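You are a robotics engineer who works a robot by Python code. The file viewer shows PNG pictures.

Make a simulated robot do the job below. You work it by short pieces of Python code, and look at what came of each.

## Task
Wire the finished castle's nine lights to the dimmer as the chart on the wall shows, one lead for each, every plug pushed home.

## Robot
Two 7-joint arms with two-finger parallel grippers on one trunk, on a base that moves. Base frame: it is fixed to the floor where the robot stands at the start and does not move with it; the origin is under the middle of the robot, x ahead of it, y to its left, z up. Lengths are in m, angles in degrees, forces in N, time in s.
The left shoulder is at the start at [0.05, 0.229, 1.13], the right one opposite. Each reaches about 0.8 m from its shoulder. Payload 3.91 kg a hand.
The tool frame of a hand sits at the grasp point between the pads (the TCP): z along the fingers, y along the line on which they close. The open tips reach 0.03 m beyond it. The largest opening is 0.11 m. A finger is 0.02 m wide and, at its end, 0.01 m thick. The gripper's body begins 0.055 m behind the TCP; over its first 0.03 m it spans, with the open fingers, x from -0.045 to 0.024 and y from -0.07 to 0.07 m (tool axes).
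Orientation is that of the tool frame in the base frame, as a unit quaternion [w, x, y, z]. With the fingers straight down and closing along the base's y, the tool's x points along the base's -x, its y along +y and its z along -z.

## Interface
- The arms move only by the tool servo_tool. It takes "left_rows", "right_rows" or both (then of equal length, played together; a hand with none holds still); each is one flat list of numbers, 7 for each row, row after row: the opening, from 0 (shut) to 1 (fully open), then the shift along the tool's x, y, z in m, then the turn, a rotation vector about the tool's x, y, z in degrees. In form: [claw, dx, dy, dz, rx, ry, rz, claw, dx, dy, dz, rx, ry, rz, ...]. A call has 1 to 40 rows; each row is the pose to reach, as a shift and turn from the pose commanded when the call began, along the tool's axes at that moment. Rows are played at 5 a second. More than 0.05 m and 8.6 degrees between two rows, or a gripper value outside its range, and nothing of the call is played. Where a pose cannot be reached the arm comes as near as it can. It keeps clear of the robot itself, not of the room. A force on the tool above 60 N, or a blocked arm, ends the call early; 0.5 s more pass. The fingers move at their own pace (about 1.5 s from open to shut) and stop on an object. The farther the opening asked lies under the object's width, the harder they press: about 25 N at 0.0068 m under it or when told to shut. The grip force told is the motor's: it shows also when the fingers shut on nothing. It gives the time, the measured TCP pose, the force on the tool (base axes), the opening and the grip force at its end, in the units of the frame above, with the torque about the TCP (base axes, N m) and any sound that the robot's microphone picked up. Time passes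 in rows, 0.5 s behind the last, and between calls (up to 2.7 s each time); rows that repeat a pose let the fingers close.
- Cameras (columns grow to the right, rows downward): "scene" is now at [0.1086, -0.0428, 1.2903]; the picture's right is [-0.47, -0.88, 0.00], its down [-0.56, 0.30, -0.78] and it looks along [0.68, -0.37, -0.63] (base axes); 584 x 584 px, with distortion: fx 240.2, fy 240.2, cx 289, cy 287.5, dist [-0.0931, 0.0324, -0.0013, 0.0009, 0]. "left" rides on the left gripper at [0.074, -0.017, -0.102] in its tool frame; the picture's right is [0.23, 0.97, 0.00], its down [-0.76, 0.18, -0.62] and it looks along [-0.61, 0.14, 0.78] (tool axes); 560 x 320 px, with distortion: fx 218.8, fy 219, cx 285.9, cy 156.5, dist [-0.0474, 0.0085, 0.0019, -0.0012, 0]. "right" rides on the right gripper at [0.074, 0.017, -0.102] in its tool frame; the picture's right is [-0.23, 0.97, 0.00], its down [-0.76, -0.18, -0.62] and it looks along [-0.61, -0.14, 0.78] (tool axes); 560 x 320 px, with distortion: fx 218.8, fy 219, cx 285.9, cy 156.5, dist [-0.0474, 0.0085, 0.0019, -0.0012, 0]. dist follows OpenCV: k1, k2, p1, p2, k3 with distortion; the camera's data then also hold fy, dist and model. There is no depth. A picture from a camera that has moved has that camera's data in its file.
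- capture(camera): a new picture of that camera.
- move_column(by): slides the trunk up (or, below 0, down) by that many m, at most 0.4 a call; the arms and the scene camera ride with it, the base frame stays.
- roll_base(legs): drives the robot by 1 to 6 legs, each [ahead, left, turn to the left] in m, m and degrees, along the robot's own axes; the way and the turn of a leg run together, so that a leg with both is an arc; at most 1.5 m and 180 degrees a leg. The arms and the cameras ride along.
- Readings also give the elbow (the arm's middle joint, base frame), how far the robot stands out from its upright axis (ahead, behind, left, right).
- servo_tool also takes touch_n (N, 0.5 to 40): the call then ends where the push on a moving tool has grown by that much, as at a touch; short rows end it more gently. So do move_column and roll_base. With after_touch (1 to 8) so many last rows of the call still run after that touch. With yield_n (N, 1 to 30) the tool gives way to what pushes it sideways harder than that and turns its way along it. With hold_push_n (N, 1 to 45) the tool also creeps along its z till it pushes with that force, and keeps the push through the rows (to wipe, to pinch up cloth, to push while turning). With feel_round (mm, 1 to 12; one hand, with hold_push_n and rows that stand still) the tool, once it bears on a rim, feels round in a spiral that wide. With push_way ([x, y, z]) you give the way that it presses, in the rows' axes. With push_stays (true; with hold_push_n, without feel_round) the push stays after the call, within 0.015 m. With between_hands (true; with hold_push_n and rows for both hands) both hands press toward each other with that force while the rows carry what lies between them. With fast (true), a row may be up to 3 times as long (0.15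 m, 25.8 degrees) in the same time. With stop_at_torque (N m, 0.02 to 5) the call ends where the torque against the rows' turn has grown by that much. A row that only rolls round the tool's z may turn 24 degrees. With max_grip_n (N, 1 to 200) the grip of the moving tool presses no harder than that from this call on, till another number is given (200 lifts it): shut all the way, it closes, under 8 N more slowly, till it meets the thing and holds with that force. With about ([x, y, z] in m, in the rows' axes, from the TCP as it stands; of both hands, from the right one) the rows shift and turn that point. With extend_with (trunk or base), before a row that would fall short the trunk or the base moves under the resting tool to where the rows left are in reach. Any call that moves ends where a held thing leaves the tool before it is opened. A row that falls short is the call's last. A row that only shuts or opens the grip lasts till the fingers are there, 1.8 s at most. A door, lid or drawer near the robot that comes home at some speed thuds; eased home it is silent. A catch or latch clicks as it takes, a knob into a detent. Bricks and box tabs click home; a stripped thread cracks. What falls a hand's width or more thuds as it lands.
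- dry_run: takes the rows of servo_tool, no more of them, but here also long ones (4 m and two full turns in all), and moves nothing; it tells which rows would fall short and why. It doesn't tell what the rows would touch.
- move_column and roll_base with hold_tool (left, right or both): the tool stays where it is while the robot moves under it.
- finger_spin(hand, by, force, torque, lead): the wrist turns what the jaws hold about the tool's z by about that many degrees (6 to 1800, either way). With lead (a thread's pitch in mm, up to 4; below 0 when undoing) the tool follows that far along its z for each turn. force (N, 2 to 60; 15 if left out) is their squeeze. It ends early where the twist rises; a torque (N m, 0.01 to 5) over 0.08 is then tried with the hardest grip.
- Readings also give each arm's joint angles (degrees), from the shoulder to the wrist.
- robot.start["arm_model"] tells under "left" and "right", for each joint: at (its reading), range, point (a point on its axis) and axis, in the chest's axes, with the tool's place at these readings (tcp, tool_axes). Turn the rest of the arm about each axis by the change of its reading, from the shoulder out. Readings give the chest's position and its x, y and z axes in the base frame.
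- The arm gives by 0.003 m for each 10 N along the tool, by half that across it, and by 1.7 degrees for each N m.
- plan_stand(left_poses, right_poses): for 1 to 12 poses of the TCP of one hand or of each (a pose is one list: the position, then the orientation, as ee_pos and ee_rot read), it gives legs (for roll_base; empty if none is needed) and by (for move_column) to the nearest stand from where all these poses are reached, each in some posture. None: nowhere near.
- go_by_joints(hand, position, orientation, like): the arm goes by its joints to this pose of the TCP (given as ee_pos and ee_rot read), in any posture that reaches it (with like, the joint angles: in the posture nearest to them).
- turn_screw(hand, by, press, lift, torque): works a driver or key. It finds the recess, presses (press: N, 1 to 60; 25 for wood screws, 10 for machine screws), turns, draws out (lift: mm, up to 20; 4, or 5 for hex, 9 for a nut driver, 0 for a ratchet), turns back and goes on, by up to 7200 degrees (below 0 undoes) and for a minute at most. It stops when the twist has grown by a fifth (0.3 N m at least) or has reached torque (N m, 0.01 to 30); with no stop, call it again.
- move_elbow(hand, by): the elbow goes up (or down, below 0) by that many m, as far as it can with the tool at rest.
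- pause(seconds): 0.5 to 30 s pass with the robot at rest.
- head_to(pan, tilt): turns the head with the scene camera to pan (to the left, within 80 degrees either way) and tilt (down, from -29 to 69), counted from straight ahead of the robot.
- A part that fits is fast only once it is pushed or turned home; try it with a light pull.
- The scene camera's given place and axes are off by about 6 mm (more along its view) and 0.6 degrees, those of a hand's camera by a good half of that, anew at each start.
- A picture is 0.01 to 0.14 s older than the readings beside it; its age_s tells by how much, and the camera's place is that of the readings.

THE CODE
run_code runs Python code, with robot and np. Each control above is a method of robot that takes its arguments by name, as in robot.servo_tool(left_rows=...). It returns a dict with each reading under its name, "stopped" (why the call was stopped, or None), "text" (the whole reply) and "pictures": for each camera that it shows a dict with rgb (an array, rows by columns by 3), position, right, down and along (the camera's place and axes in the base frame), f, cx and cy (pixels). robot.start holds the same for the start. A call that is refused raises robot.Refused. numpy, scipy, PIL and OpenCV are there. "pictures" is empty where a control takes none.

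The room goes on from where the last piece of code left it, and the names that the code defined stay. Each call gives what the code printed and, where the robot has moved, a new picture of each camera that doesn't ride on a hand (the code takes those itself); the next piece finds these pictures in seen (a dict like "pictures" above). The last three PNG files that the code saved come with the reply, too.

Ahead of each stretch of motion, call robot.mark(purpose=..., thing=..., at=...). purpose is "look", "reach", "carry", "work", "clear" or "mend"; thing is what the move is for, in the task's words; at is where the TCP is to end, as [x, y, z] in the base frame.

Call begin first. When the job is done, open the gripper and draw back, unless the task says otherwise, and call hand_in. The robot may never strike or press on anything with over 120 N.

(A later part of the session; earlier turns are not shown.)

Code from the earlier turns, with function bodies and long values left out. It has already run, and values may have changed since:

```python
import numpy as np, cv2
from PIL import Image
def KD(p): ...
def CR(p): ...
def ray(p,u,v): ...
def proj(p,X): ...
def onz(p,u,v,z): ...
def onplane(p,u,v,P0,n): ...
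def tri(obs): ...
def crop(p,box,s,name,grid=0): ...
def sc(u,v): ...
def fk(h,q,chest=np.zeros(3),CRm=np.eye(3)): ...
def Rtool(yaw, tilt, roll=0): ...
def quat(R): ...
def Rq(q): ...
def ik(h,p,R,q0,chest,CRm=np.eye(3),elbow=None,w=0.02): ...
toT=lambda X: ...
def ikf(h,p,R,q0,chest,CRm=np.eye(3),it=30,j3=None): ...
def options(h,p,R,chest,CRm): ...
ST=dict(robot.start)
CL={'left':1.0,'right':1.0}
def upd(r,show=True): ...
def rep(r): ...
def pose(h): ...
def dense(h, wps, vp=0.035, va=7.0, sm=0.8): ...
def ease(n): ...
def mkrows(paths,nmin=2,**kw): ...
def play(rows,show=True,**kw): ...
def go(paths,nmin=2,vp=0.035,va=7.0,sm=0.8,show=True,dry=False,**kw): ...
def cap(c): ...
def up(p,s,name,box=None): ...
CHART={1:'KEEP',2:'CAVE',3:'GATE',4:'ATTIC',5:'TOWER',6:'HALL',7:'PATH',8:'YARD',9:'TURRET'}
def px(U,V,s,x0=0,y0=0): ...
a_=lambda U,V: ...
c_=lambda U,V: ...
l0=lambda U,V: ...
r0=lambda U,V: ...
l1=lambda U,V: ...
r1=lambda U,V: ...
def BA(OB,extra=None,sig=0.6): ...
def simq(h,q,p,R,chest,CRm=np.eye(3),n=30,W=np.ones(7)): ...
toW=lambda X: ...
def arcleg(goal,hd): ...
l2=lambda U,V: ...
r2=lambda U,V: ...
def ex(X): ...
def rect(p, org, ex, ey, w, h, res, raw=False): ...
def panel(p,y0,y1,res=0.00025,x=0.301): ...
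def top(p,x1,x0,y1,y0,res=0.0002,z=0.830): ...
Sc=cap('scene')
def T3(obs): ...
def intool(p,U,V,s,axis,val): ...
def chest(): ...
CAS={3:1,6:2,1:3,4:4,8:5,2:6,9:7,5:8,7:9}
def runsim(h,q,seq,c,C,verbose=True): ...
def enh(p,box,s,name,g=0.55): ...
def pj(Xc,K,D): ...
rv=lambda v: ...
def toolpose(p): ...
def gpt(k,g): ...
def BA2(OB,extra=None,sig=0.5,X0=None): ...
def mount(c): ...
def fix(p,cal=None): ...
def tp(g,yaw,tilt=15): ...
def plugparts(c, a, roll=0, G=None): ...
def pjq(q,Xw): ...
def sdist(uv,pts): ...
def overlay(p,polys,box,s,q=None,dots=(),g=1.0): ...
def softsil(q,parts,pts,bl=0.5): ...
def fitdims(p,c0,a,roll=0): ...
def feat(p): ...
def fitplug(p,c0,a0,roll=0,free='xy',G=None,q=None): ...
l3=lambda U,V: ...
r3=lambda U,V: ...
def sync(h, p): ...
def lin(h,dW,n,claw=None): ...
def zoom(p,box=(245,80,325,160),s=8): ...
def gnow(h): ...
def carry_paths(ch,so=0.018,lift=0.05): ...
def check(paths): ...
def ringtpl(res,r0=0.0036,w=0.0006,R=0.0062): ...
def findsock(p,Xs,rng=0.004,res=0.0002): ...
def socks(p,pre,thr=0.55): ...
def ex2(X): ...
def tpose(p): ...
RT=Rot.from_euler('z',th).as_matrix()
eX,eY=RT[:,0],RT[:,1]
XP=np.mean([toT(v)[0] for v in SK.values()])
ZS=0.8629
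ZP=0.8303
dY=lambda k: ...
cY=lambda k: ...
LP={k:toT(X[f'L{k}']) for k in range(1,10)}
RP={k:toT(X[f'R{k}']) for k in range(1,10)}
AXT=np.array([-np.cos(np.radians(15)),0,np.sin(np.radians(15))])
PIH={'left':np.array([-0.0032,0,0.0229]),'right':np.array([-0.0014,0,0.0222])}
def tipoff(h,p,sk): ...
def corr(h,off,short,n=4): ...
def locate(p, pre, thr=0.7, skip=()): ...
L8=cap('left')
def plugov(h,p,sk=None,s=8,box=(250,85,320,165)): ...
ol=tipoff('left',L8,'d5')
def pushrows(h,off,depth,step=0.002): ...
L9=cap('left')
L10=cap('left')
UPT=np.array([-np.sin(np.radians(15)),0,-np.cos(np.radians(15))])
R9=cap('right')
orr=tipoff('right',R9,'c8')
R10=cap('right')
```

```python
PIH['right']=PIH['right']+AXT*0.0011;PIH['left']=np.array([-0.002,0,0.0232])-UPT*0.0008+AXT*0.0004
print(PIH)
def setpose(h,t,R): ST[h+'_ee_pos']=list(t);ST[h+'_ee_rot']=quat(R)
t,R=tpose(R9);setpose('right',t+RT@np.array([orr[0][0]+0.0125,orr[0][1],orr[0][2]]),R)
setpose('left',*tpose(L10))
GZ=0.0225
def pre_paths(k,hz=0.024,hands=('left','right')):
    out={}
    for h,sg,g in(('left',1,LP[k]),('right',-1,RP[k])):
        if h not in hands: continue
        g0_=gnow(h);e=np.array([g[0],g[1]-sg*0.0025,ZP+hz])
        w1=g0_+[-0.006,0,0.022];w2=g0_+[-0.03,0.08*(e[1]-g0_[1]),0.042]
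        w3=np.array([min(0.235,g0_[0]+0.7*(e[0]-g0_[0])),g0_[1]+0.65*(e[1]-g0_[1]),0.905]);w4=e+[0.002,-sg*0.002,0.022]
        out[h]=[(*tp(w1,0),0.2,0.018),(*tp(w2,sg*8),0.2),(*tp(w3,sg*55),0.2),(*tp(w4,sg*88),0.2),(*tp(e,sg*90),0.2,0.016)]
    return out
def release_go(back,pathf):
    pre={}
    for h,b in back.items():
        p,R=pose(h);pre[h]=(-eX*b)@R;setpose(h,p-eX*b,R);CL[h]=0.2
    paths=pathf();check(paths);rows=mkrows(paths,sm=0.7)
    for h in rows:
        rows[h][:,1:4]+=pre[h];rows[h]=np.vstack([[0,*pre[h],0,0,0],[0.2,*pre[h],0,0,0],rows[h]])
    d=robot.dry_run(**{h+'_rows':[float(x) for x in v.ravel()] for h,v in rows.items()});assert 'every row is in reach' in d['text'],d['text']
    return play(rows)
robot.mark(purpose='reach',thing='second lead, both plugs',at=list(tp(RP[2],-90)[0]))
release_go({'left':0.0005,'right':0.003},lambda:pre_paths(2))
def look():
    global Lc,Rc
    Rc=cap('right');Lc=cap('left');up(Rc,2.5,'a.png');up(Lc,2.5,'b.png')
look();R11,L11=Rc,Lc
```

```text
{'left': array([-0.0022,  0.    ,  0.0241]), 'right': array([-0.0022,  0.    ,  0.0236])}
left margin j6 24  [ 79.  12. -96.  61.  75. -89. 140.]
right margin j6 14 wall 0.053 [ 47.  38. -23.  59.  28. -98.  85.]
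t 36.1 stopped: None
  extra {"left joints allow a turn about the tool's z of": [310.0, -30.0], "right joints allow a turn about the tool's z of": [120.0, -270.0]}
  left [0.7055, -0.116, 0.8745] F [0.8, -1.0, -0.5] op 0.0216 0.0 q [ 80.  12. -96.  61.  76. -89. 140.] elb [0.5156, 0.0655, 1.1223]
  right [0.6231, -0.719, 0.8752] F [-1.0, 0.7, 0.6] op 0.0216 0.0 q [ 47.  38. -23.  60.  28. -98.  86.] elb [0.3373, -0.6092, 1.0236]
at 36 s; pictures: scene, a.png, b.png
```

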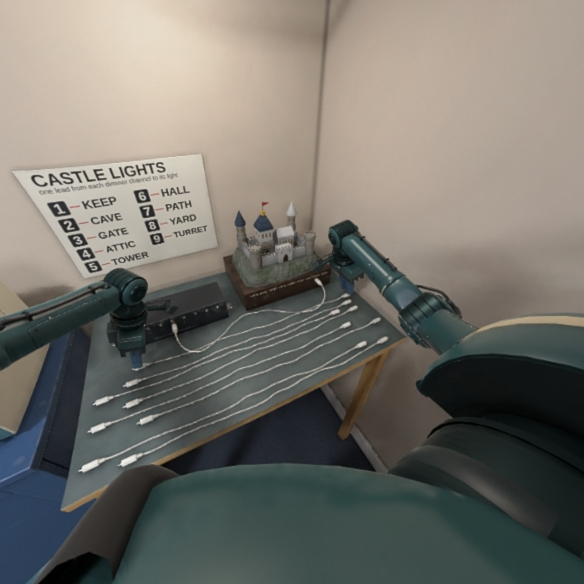

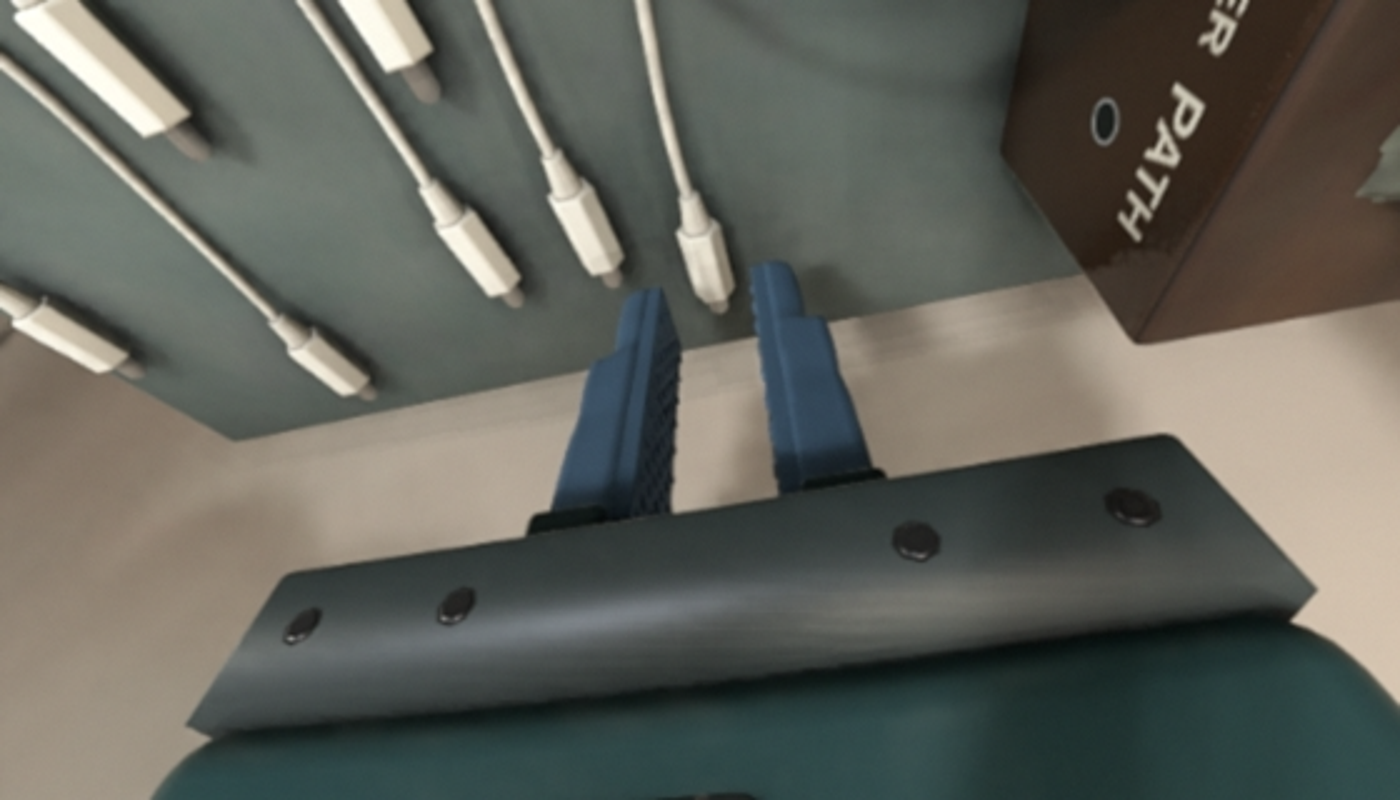

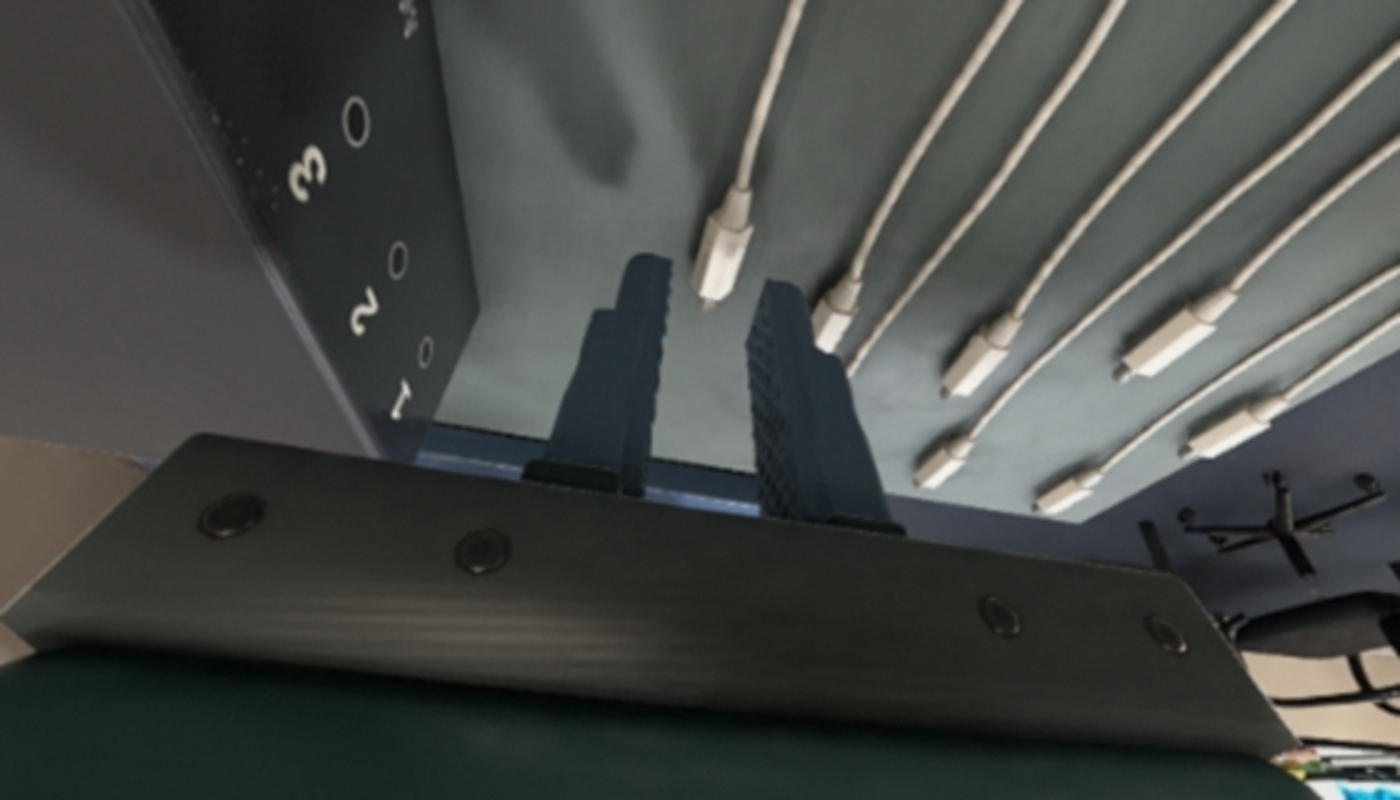

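```python
def fixn(p):
    t,R=tpose(p);q=dict(p);m=mount(p['cam']);q['position']=t+R@m[0];q['right'],q['down'],q['along']=(R@m[1]).T;return q
ZC=0.8513
def measure(k,init=None,free='xyw'):
    res={};ims_=[]
    for h,p,sg,PP,pre in(('left',Lc,1,LP,'d'),('right',Rc,-1,RP,'c')):
        lo=locate(p,pre,0.75);q=fixn(p)
        g=PP[k] if not init or h not in init else init[h]
        cc,a,e=fitplug(p,toW([g[0],g[1],ZP]),rv([0,0,np.radians(g[3] if len(g)>3 else 0)])@(sg*eY),free=free,q=q)
        yaw=np.degrees(np.arctan2(a@eY,a@eX));res[h]=(toT(cc),yaw)
        print(h,lo[:2],'plug',toT(cc),'moved',((toT(cc)-PP[k])[:2]*1000).round(1),'yaw %.1f'%yaw,'e %.2f'%e)
        setpose(h,*tpose(p));ims_.append(overlay(p,plugparts(cc,a),(225,45,345,165),5,q=q))
    Image.fromarray(np.hstack(ims_)).save('c.png');return res
def grasp(res,press=0.001,claw=0.2,side={}):
    paths={}
    for h,(c,yaw) in res.items():
        if abs(abs(yaw)-90)<3: yaw=np.sign(yaw)*90
        a=np.array([np.cos(np.radians(yaw)),np.sin(np.radians(yaw)),0]);g=c-a*0.0025+[side.get(h,0),0,0]
        p,R=tp(g,yaw);p[2]=ZC-press
        paths[h]=[(p+[0,0,0.012],R,claw,0.012),(p+[0,0,0.003],R,claw,0.008),(p,R,claw,0.003)]
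    rows=mkrows(paths,sm=0.3)
    for h in rows:
        last=rows[h][-1].copy();last[0]=0;rows[h]=np.vstack([rows[h],last,last,last])
    play(rows)
    for h in paths: setpose(h,paths[h][-1][0],paths[h][-1][1])
res=measure(2)
robot.mark(purpose='reach',thing='second lead, both plugs',at=list(tp(RP[2],-90)[0]))
grasp(res)
Rg=cap('right');Lg=cap('left');print(toolpose(Lg)[0],toolpose(Rg)[0])
Image.fromarray(np.hstack([plugov('left',Lg),plugov('right',Rg)])).save('a.png')
```

```text
left (['d1', 'd2', 'd3'], array([-0. , -0.8, -0.1])) plug [ 0.23   -0.1251  0.8303] moved [0.1 0.1] yaw 89.6 e 0.16
right (['c9'], array([ 0. , -0.1,  0.1])) plug [ 0.2199 -0.7505  0.8303] moved [-0.3  0.5] yaw -91.1 e 0.16
t 38.3 stopped: None
  extra {'left_mean force': [-2.64, -0.36, 5.04], 'right_mean force': [-1.11, 0.57, 2.57], "left joints allow a turn about the tool's z of": [310.0, -30.0], "right joints allow a turn about the tool's z of": [120.0, -270.0]}
  left [0.7027, -0.1158, 0.8518] F [-3.3, 1.0, 4.1] op 0.0108 24.5 q [ 77.  12. -97.  59.  74. -87. 139.] elb [0.5137, 0.0634, 1.1103]
  right [0.6204, -0.7177, 0.8514] F [-1.6, -0.3, 2.2] op 0.0107 25.3 q [ 45.  38. -23.  58.  27. -95.  86.] elb [0.3328, -0.6075, 1.014]
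[ 0.7038 -0.1157  0.8514] [ 0.6215 -0.7194  0.8504]
at 38 s; pictures: scene, c.png, a.png
```

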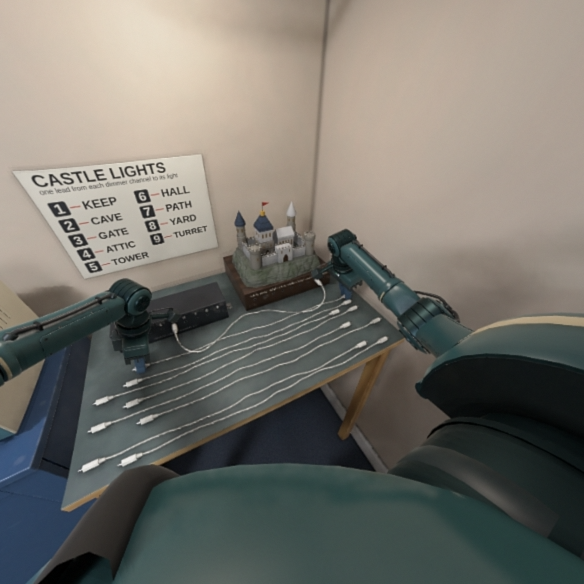

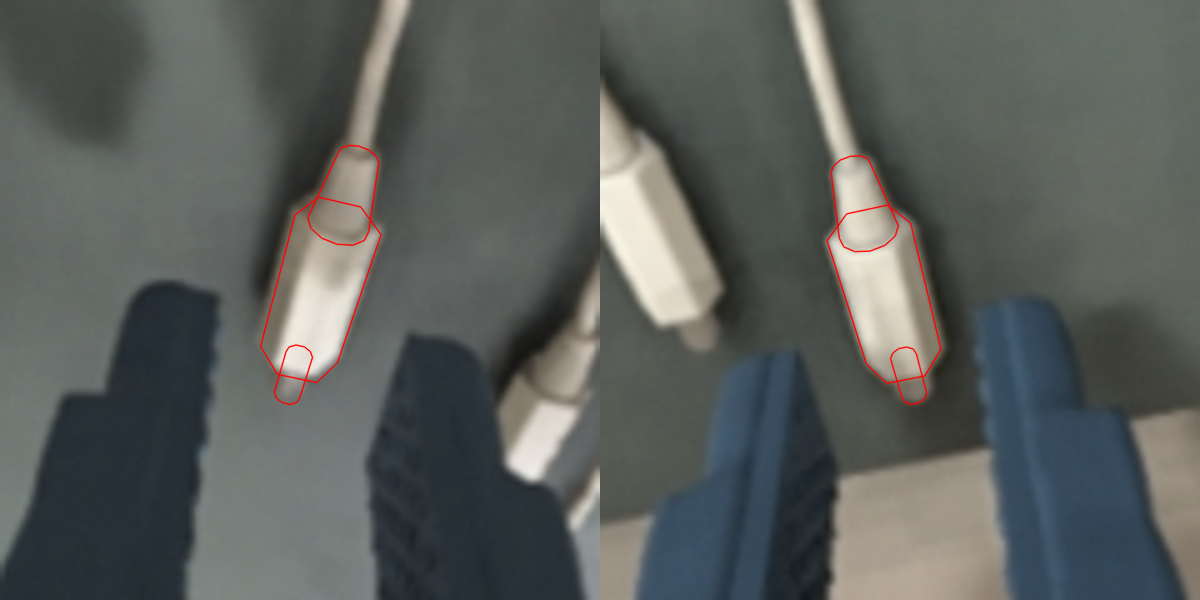

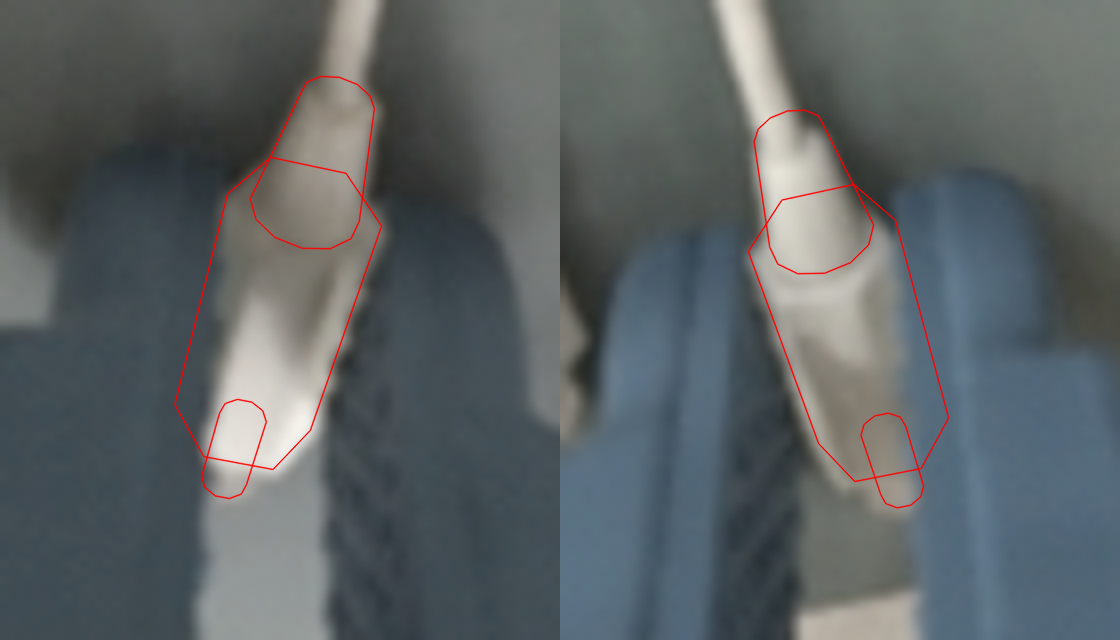

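```python
def topview(name='a.png',z=0.829):
    global Sc
    Sc=cap('scene');im=top(Sc,0.36,-0.04,0.02,-0.82,res=0.0006,z=z).copy()
    for x in np.arange(0,0.31,0.1): cv2.putText(im,'%.1f'%x,(0,int((0.36-x)/0.0006)+4),0,0.5,(255,255,0),1)
    for y in np.arange(-0.1,-0.81,-0.1): cv2.putText(im,'%.1f'%y,(int((0.02-y)/0.0006)-18,660),0,0.5,(255,255,0),1)
    Image.fromarray(im).save(name)
topview()
```

```text
at 38 s; pictures: a.png
```

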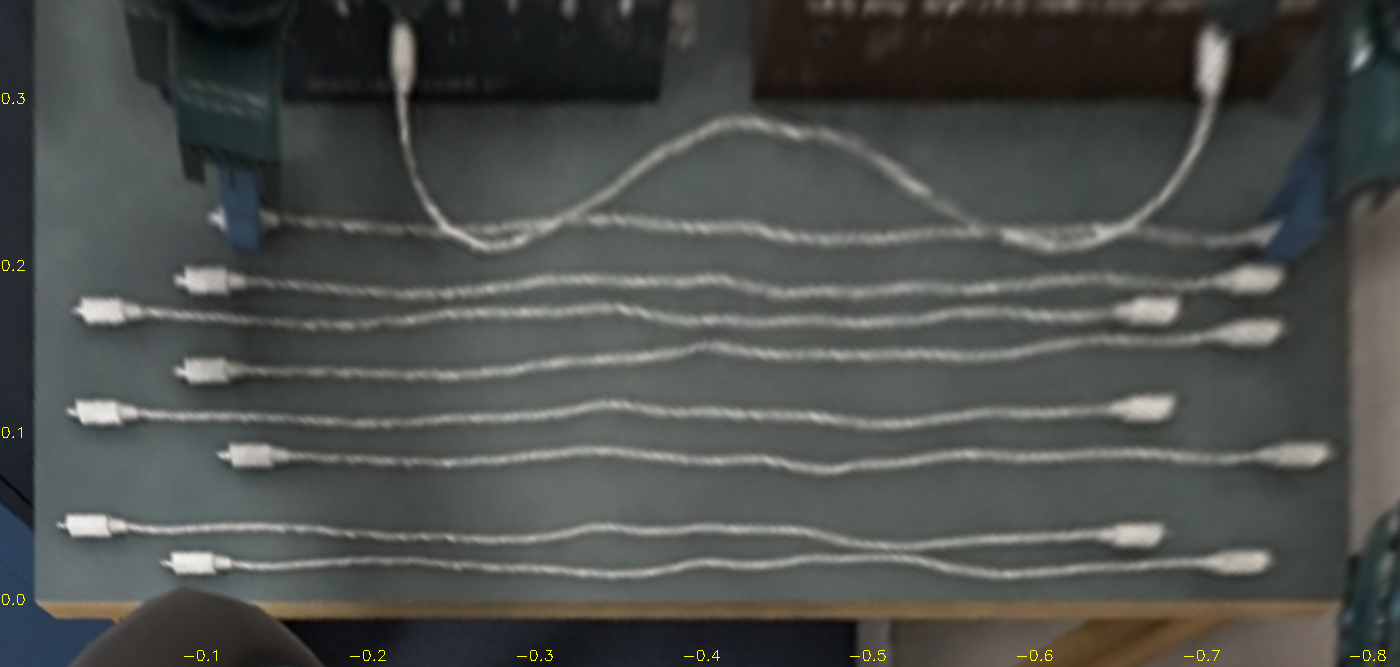

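```python
def carry_paths(ch,so=0.008,xb=None,zt=0.895):
    out={}
    for h,sg,y in(('left',1,dY(ch)),('right',-1,cY(CAS[ch]))):
        g=gnow(h);e=np.array([XP-0.0235-so,y,ZS-0.0002]);w=[]
        x0=g[0]
        if xb is not None:
            w+=[(*tp(g+[-0.003,-sg*0.001,0.018],sg*90),0,0.018),(*tp([xb,g[1]-sg*0.004,ZP+0.042],sg*86),0,0.03)];x0=xb
        else: w+=[(*tp(g+[0.0,-sg*0.003,0.028],sg*90),0,0.02)]
        xm=min(0.238,x0+0.45*(0.24-x0))
        w+=[(*tp([xm,g[1]+0.55*(y-g[1]),zt],sg*50),0),(*tp([e[0]-0.018,y,ZS+0.02],sg*4),0),(*tp(e+[-0.004,0,0.002],0),0,0.014),(*tp(e,0),0,0.006)]
        out[h]=w
    return out
def carry(ch,**kw):
    cp=carry_paths(ch,**kw);w=check(cp);assert w>0.015
    robot.mark(purpose='carry',thing=f'lead for channel {ch} and {CHART[ch]}',at=list(cp['right'][-1][0]))
    go(cp,sm=0.7)
USED=set()
def aim(ch):
    global OFF
    look();OFF={}
    for h,p,sk in(('left',Lc,f'd{ch}'),('right',Rc,f'c{CAS[ch]}')):
        lo=locate(p,sk[0],skip=USED);o=tipoff(h,p,sk);OFF[h]=o[0];setpose(h,*tpose(p));print(h,lo,'off',(o[0]*1000).round(1),'axis',o[1].round(3))
    Image.fromarray(np.hstack([plugov('left',Lc,f'd{ch}'),plugov('right',Rc,f'c{CAS[ch]}')])).save('c.png')
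USED|={'d5','c8'}
carry(2,xb=0.185);aim(2)
```

```text
left margin j6 23  [ 82.  23. -99.  72.  74. -67.  54.]
right margin j6 11 wall 0.052 [ 47.  39. -34.  72.  48. -86.  13.]
t 42.4 stopped: None
  extra {"left joints allow a turn about the tool's z of": [220.0, -120.0], "right joints allow a turn about the tool's z of": [220.0, -190.0]}
  left [0.737, -0.1192, 0.885] F [0.5, -0.1, -0.2] op 0.0107 24.7 q [ 82.  23. -98.  72.  74. -68.  54.] elb [0.5131, 0.1168, 1.1355]
  right [0.6784, -0.6003, 0.8859] F [0.0, 0.1, -0.1] op 0.0107 24.6 q [ 47.  40. -33.  72.  48. -86.  13.] elb [0.333, -0.609, 1.0232]
left (['d3', 'd4', 'd6', 'd7'], array([ 0.4, -0.1, -0.7]), np.float64(0.14112333121821052)) off [ 7.8 -0.3  0.9] axis [1.    0.    0.002]
right (['c1', 'c2', 'c3', 'c4', 'c5', 'c9'], array([-0. , -0.4,  0. ]), np.float64(0.09477908685008174)) off [ 8.5  0.8 -0.6] axis [ 1.    -0.001  0.002]
at 43 s; pictures: scene, a.png, b.png, c.png
```

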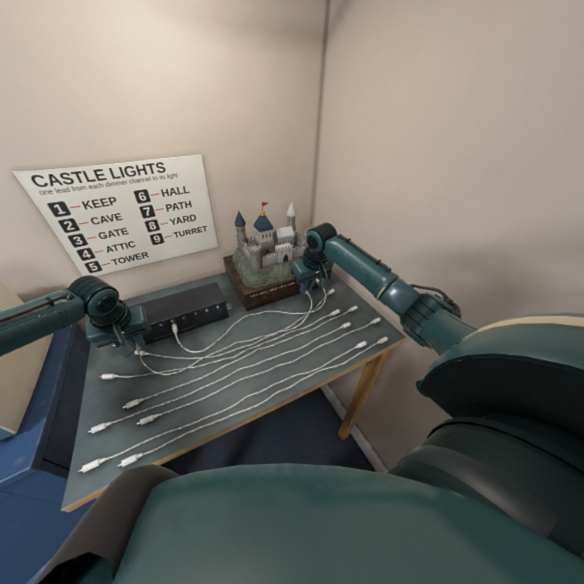

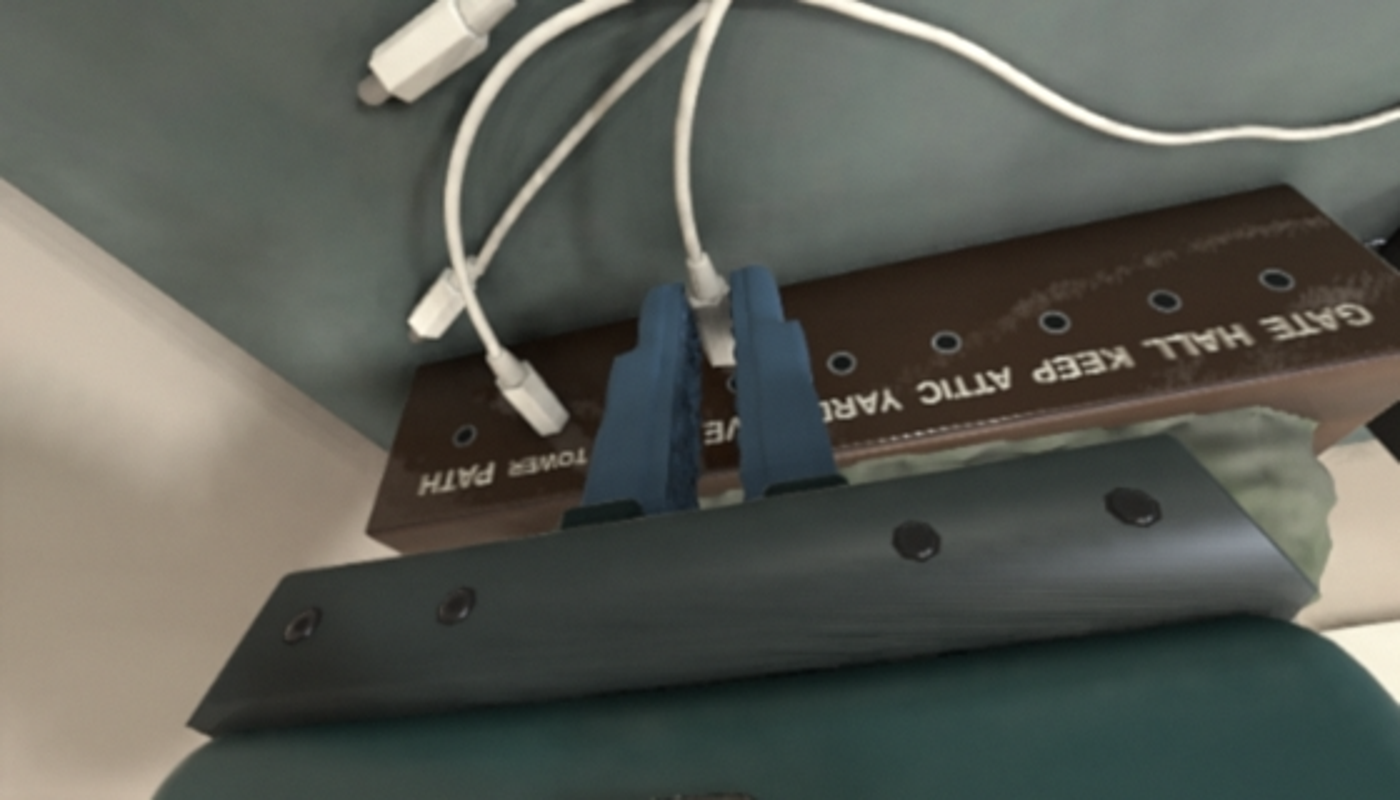

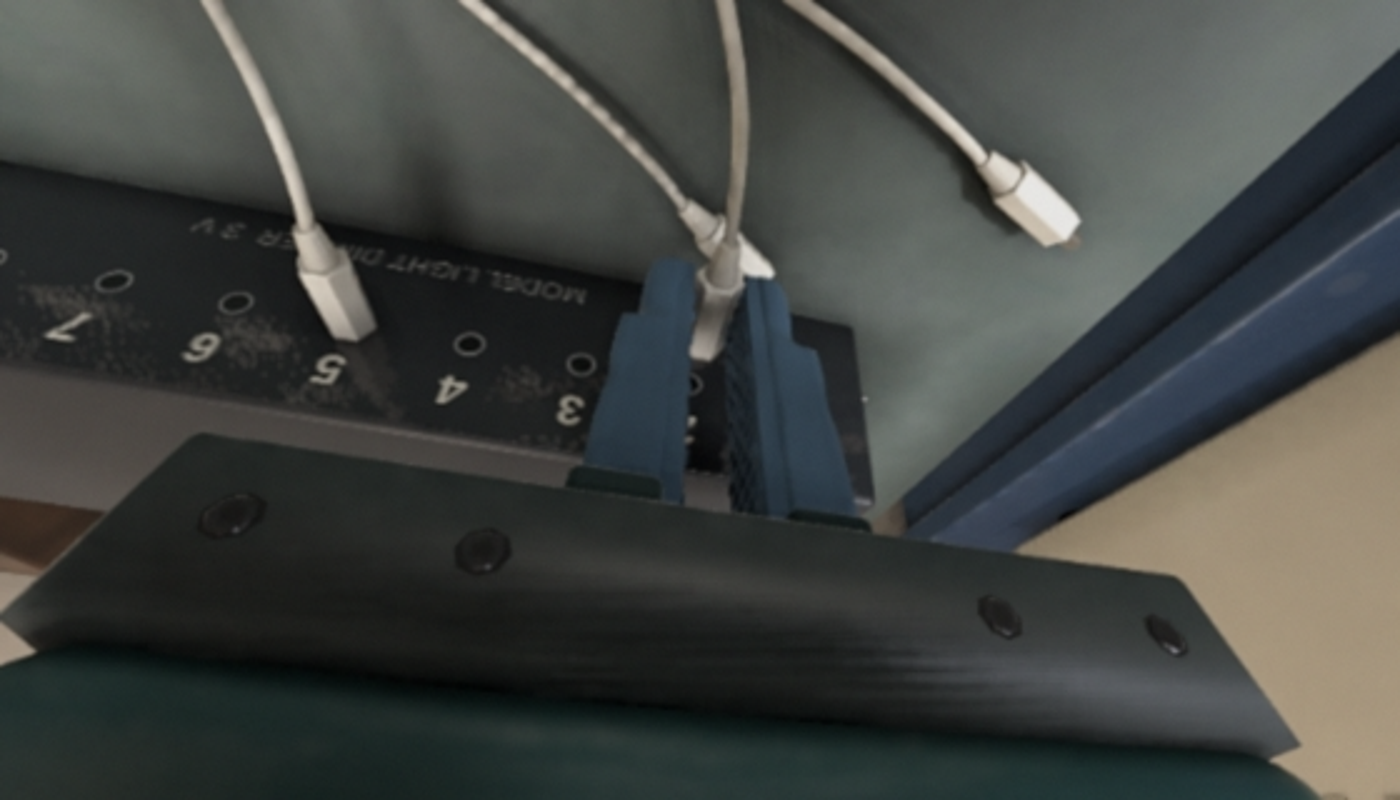

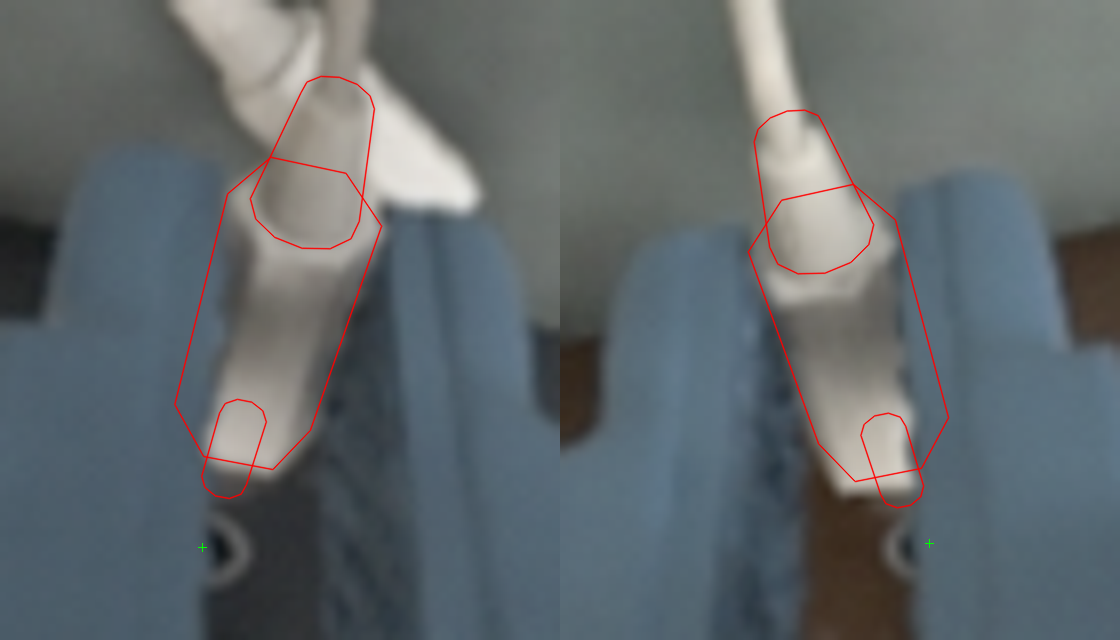

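```python
def insert(ch,depth=0.012,hands=('left','right'),touch=13,adj={}):
    rows={};tot={h:OFF[h][0]+depth for h in hands}
    n1=3;n2=9
    for h in hands:
        p,R=pose(h);o=OFF[h]+np.array(adj.get(h,[0,0,0]));lat=RT@np.array([0,o[1],o[2]]);a=o[0]-0.0015
        fw=[a*0.3,a*0.7,a]+[a+(tot[h]-a)*(i+1)/n2 for i in range(n2)];la=[0.6,1,1]+[1]*n2
        rows[h]=np.array([[0,*((lat*l+eX*f)@R),0,0,0] for f,l in zip(fw,la)]);END[h]=(p+lat+eX*tot[h],R)
    robot.mark(purpose='work',thing=f'plugs into channel {ch} and {CHART[ch]}',at=list(END[hands[-1]][0]))
    r=play(rows,touch_n=touch);return after(ch,r,hands)
END={};STAT={}
def after(ch,r,hands=('left','right')):
    global Lc,Rc
    Rc=cap('right');Lc=cap('left')
    for h,p,sk in(('left',Lc,f'd{ch}'),('right',Rc,f'c{CAS[ch]}')):
        lo=locate(p,sk[0],skip=USED);o=tipoff(h,p,sk);OFF[h]=o[0];F=np.array(ST[h+'_ft_force'])@RT;STAT[h]=F
        print(h,lo[0],'off',(o[0]*1000).round(1),'axis',o[1].round(3),'F',F.round(1))
        if r['stopped'] is None and h in hands: setpose(h,*END[h])
        elif h in hands: setpose(h,*tpose(p))
    Image.fromarray(np.hstack([plugov('left',Lc,f'd{ch}'),plugov('right',Rc,f'c{CAS[ch]}')])).save('c.png');topview()
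insert(2)
```

```text
t 46.4 stopped: None
  extra {"left joints allow a turn about the tool's z of": [220.0, -120.0], "right joints allow a turn about the tool's z of": [210.0, -190.0], 'heard': 'snap, snap'}
  left [0.7546, -0.1224, 0.8852] F [-7.2, 1.8, 1.2] op 0.0108 25.2 q [ 82.  20. -99.  66.  77. -67.  50.] elb [0.514, 0.1069, 1.1384]
  right [0.6963, -0.6027, 0.8855] F [-6.8, 0.7, 1.9] op 0.0107 25.1 q [ 50.  36. -34.  66.  47. -86.  11.] elb [0.3518, -0.6018, 1.0291]
left ['d3', 'd4', 'd6', 'd7'] off [-8.9  0.1  0.3] axis [ 1.     0.002 -0.006] F [-7.4  0.9  1.2]
right ['c1', 'c2', 'c3', 'c4', 'c5', 'c9'] off [-8.  -0.3  0.1] axis [ 1.    -0.003 -0.006] F [-6.8 -0.1  1.9]
at 48 s; pictures: scene, c.png, a.png
```

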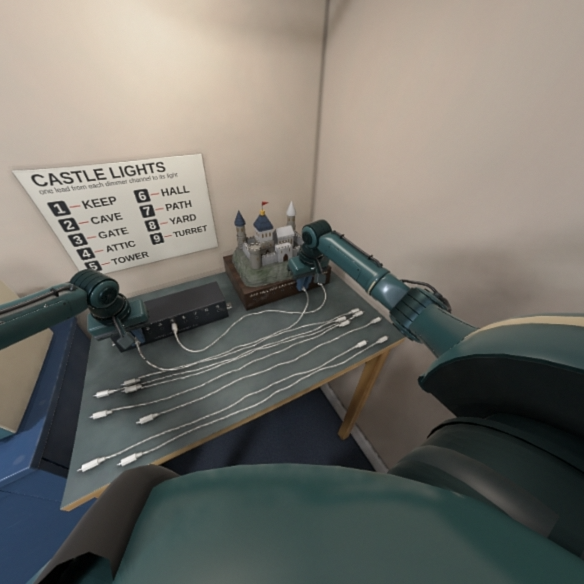

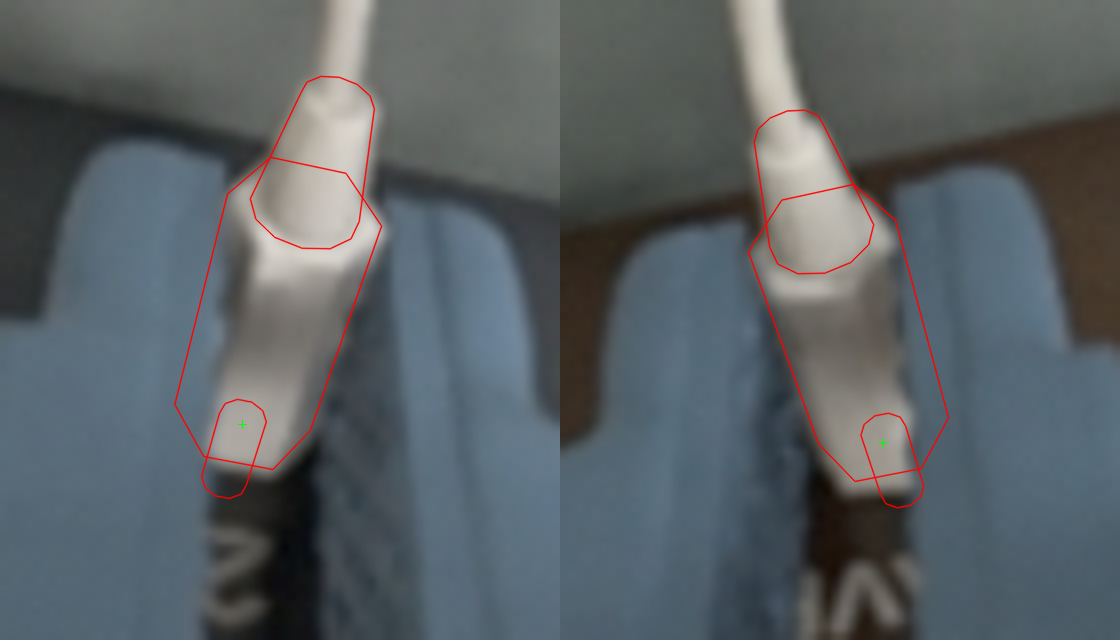

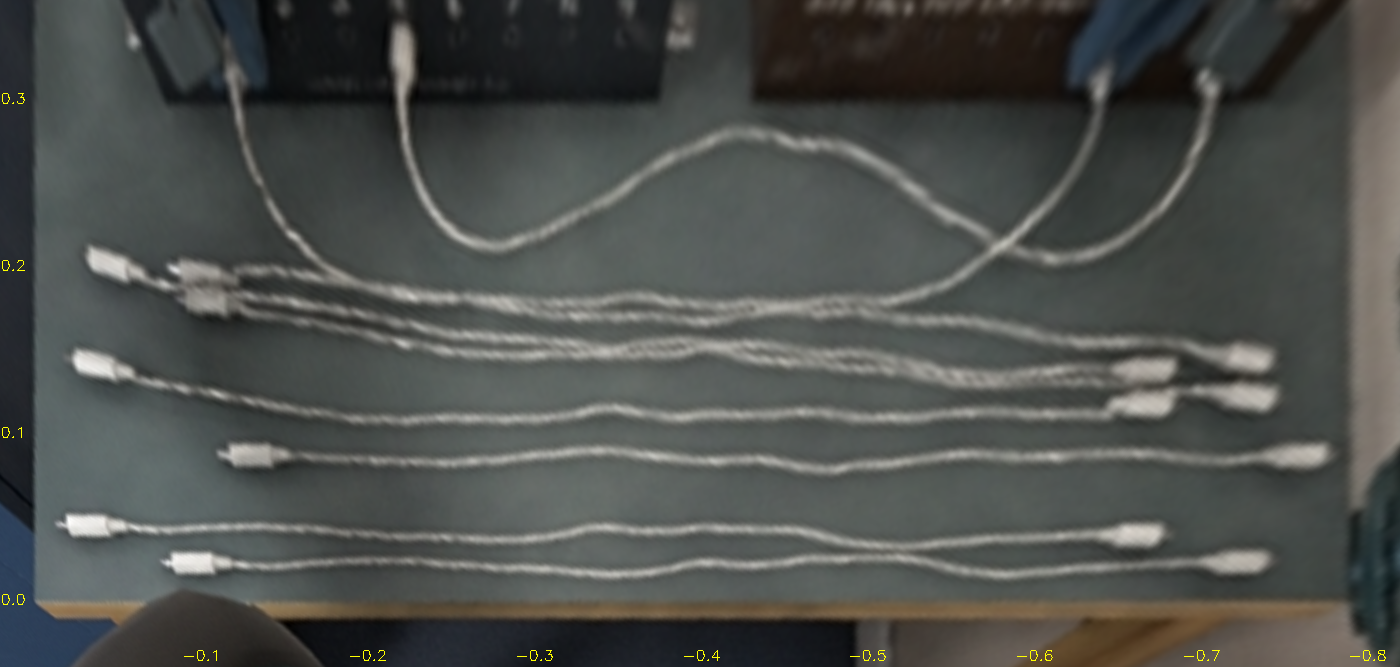

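```python
Sprev=Sc;topview('a.png');print(ST['clock'],np.abs(Sc['rgb'].astype(int)-Sprev['rgb']).max())
Rc=cap('right');Lc=cap('left');up(Rc,2.5,'b.png');up(Lc,2.5,'c.png')
```

```text
46.4 170
at 52 s; pictures: a.png, b.png, c.png
```

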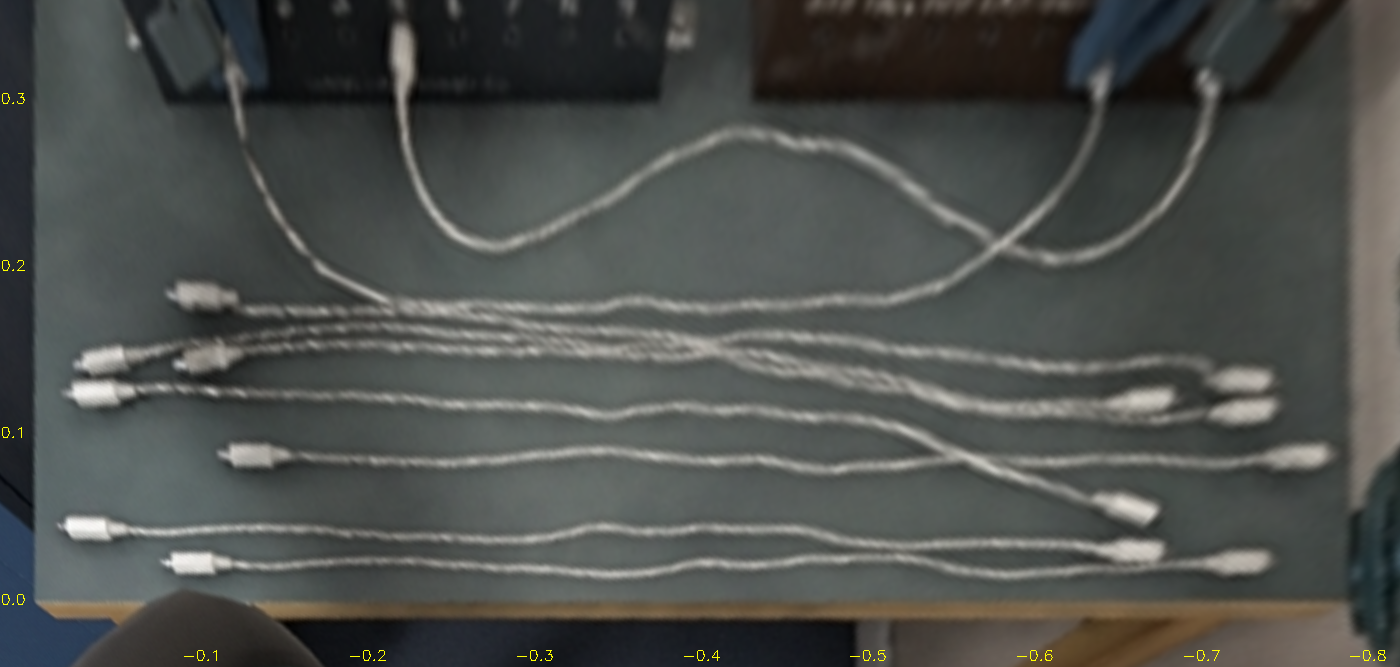

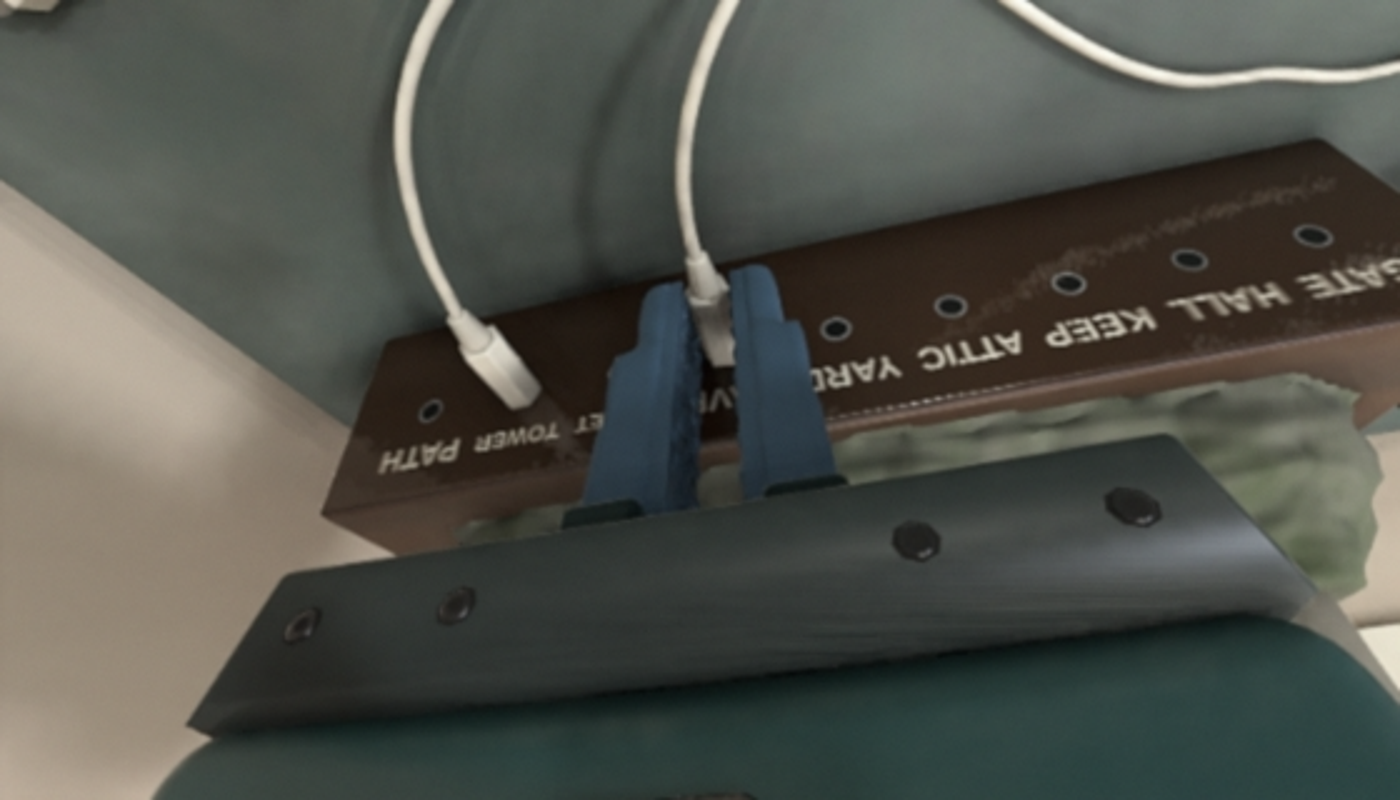

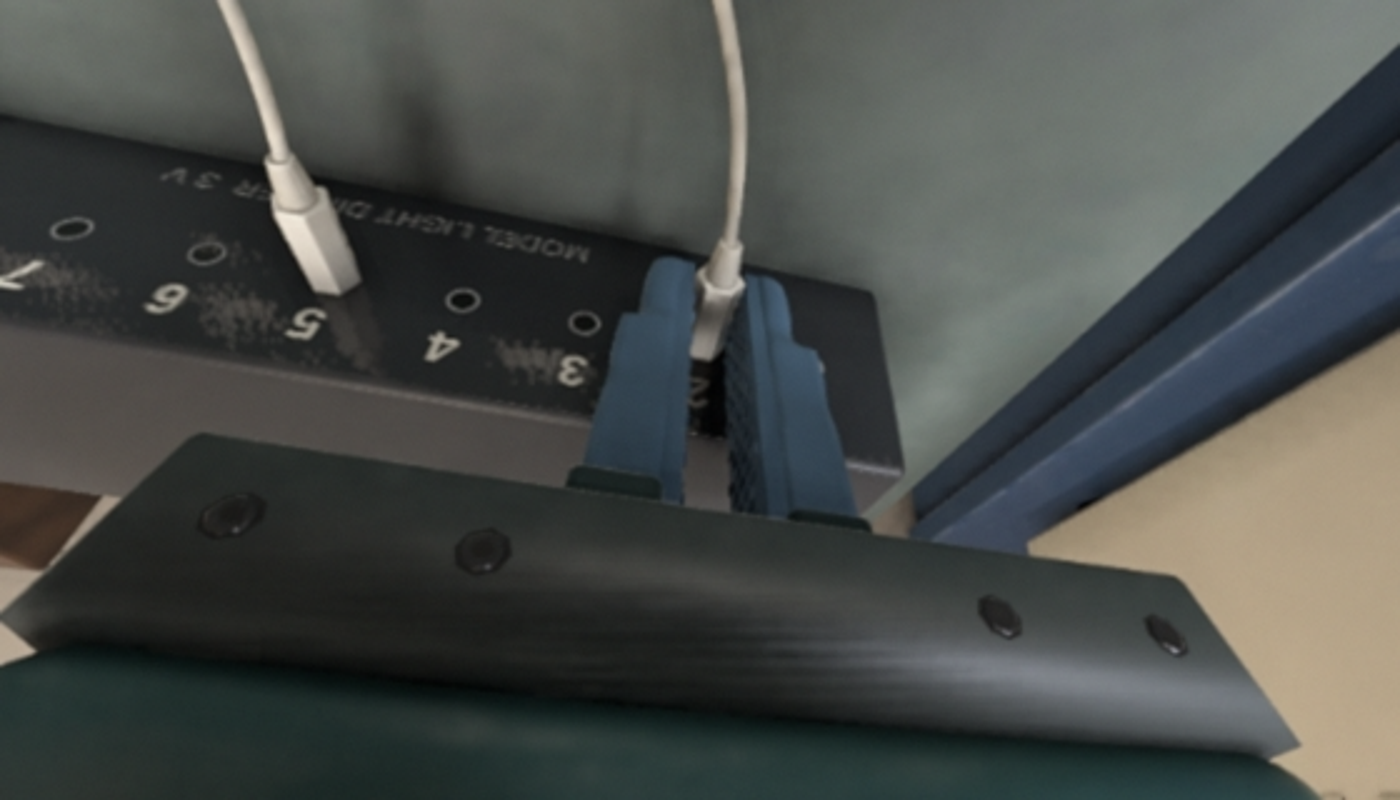

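```python
def tv(S,z=0.829,res=0.0006,x1=0.30,x0=-0.03): return top(S,x1,x0,0.02,-0.82,res=res,z=z).copy()
seq=[]
for i in range(3):
    r=robot.capture(camera='scene');p=dict(r['pictures']['scene']);p['cam']='scene';seq.append(p);print(r.get('clock'),r['text'][:80])
Image.fromarray(np.vstack([tv(p,x1=0.24) for p in seq])).save('a.png')
for a,b in zip(seq[:-1],seq[1:]): print((np.abs(a['rgb'].astype(int)-b['rgb']).max(2)>50).sum())
```

```text
None taken
None taken
None taken
1548
901
at 56 s; pictures: a.png
```

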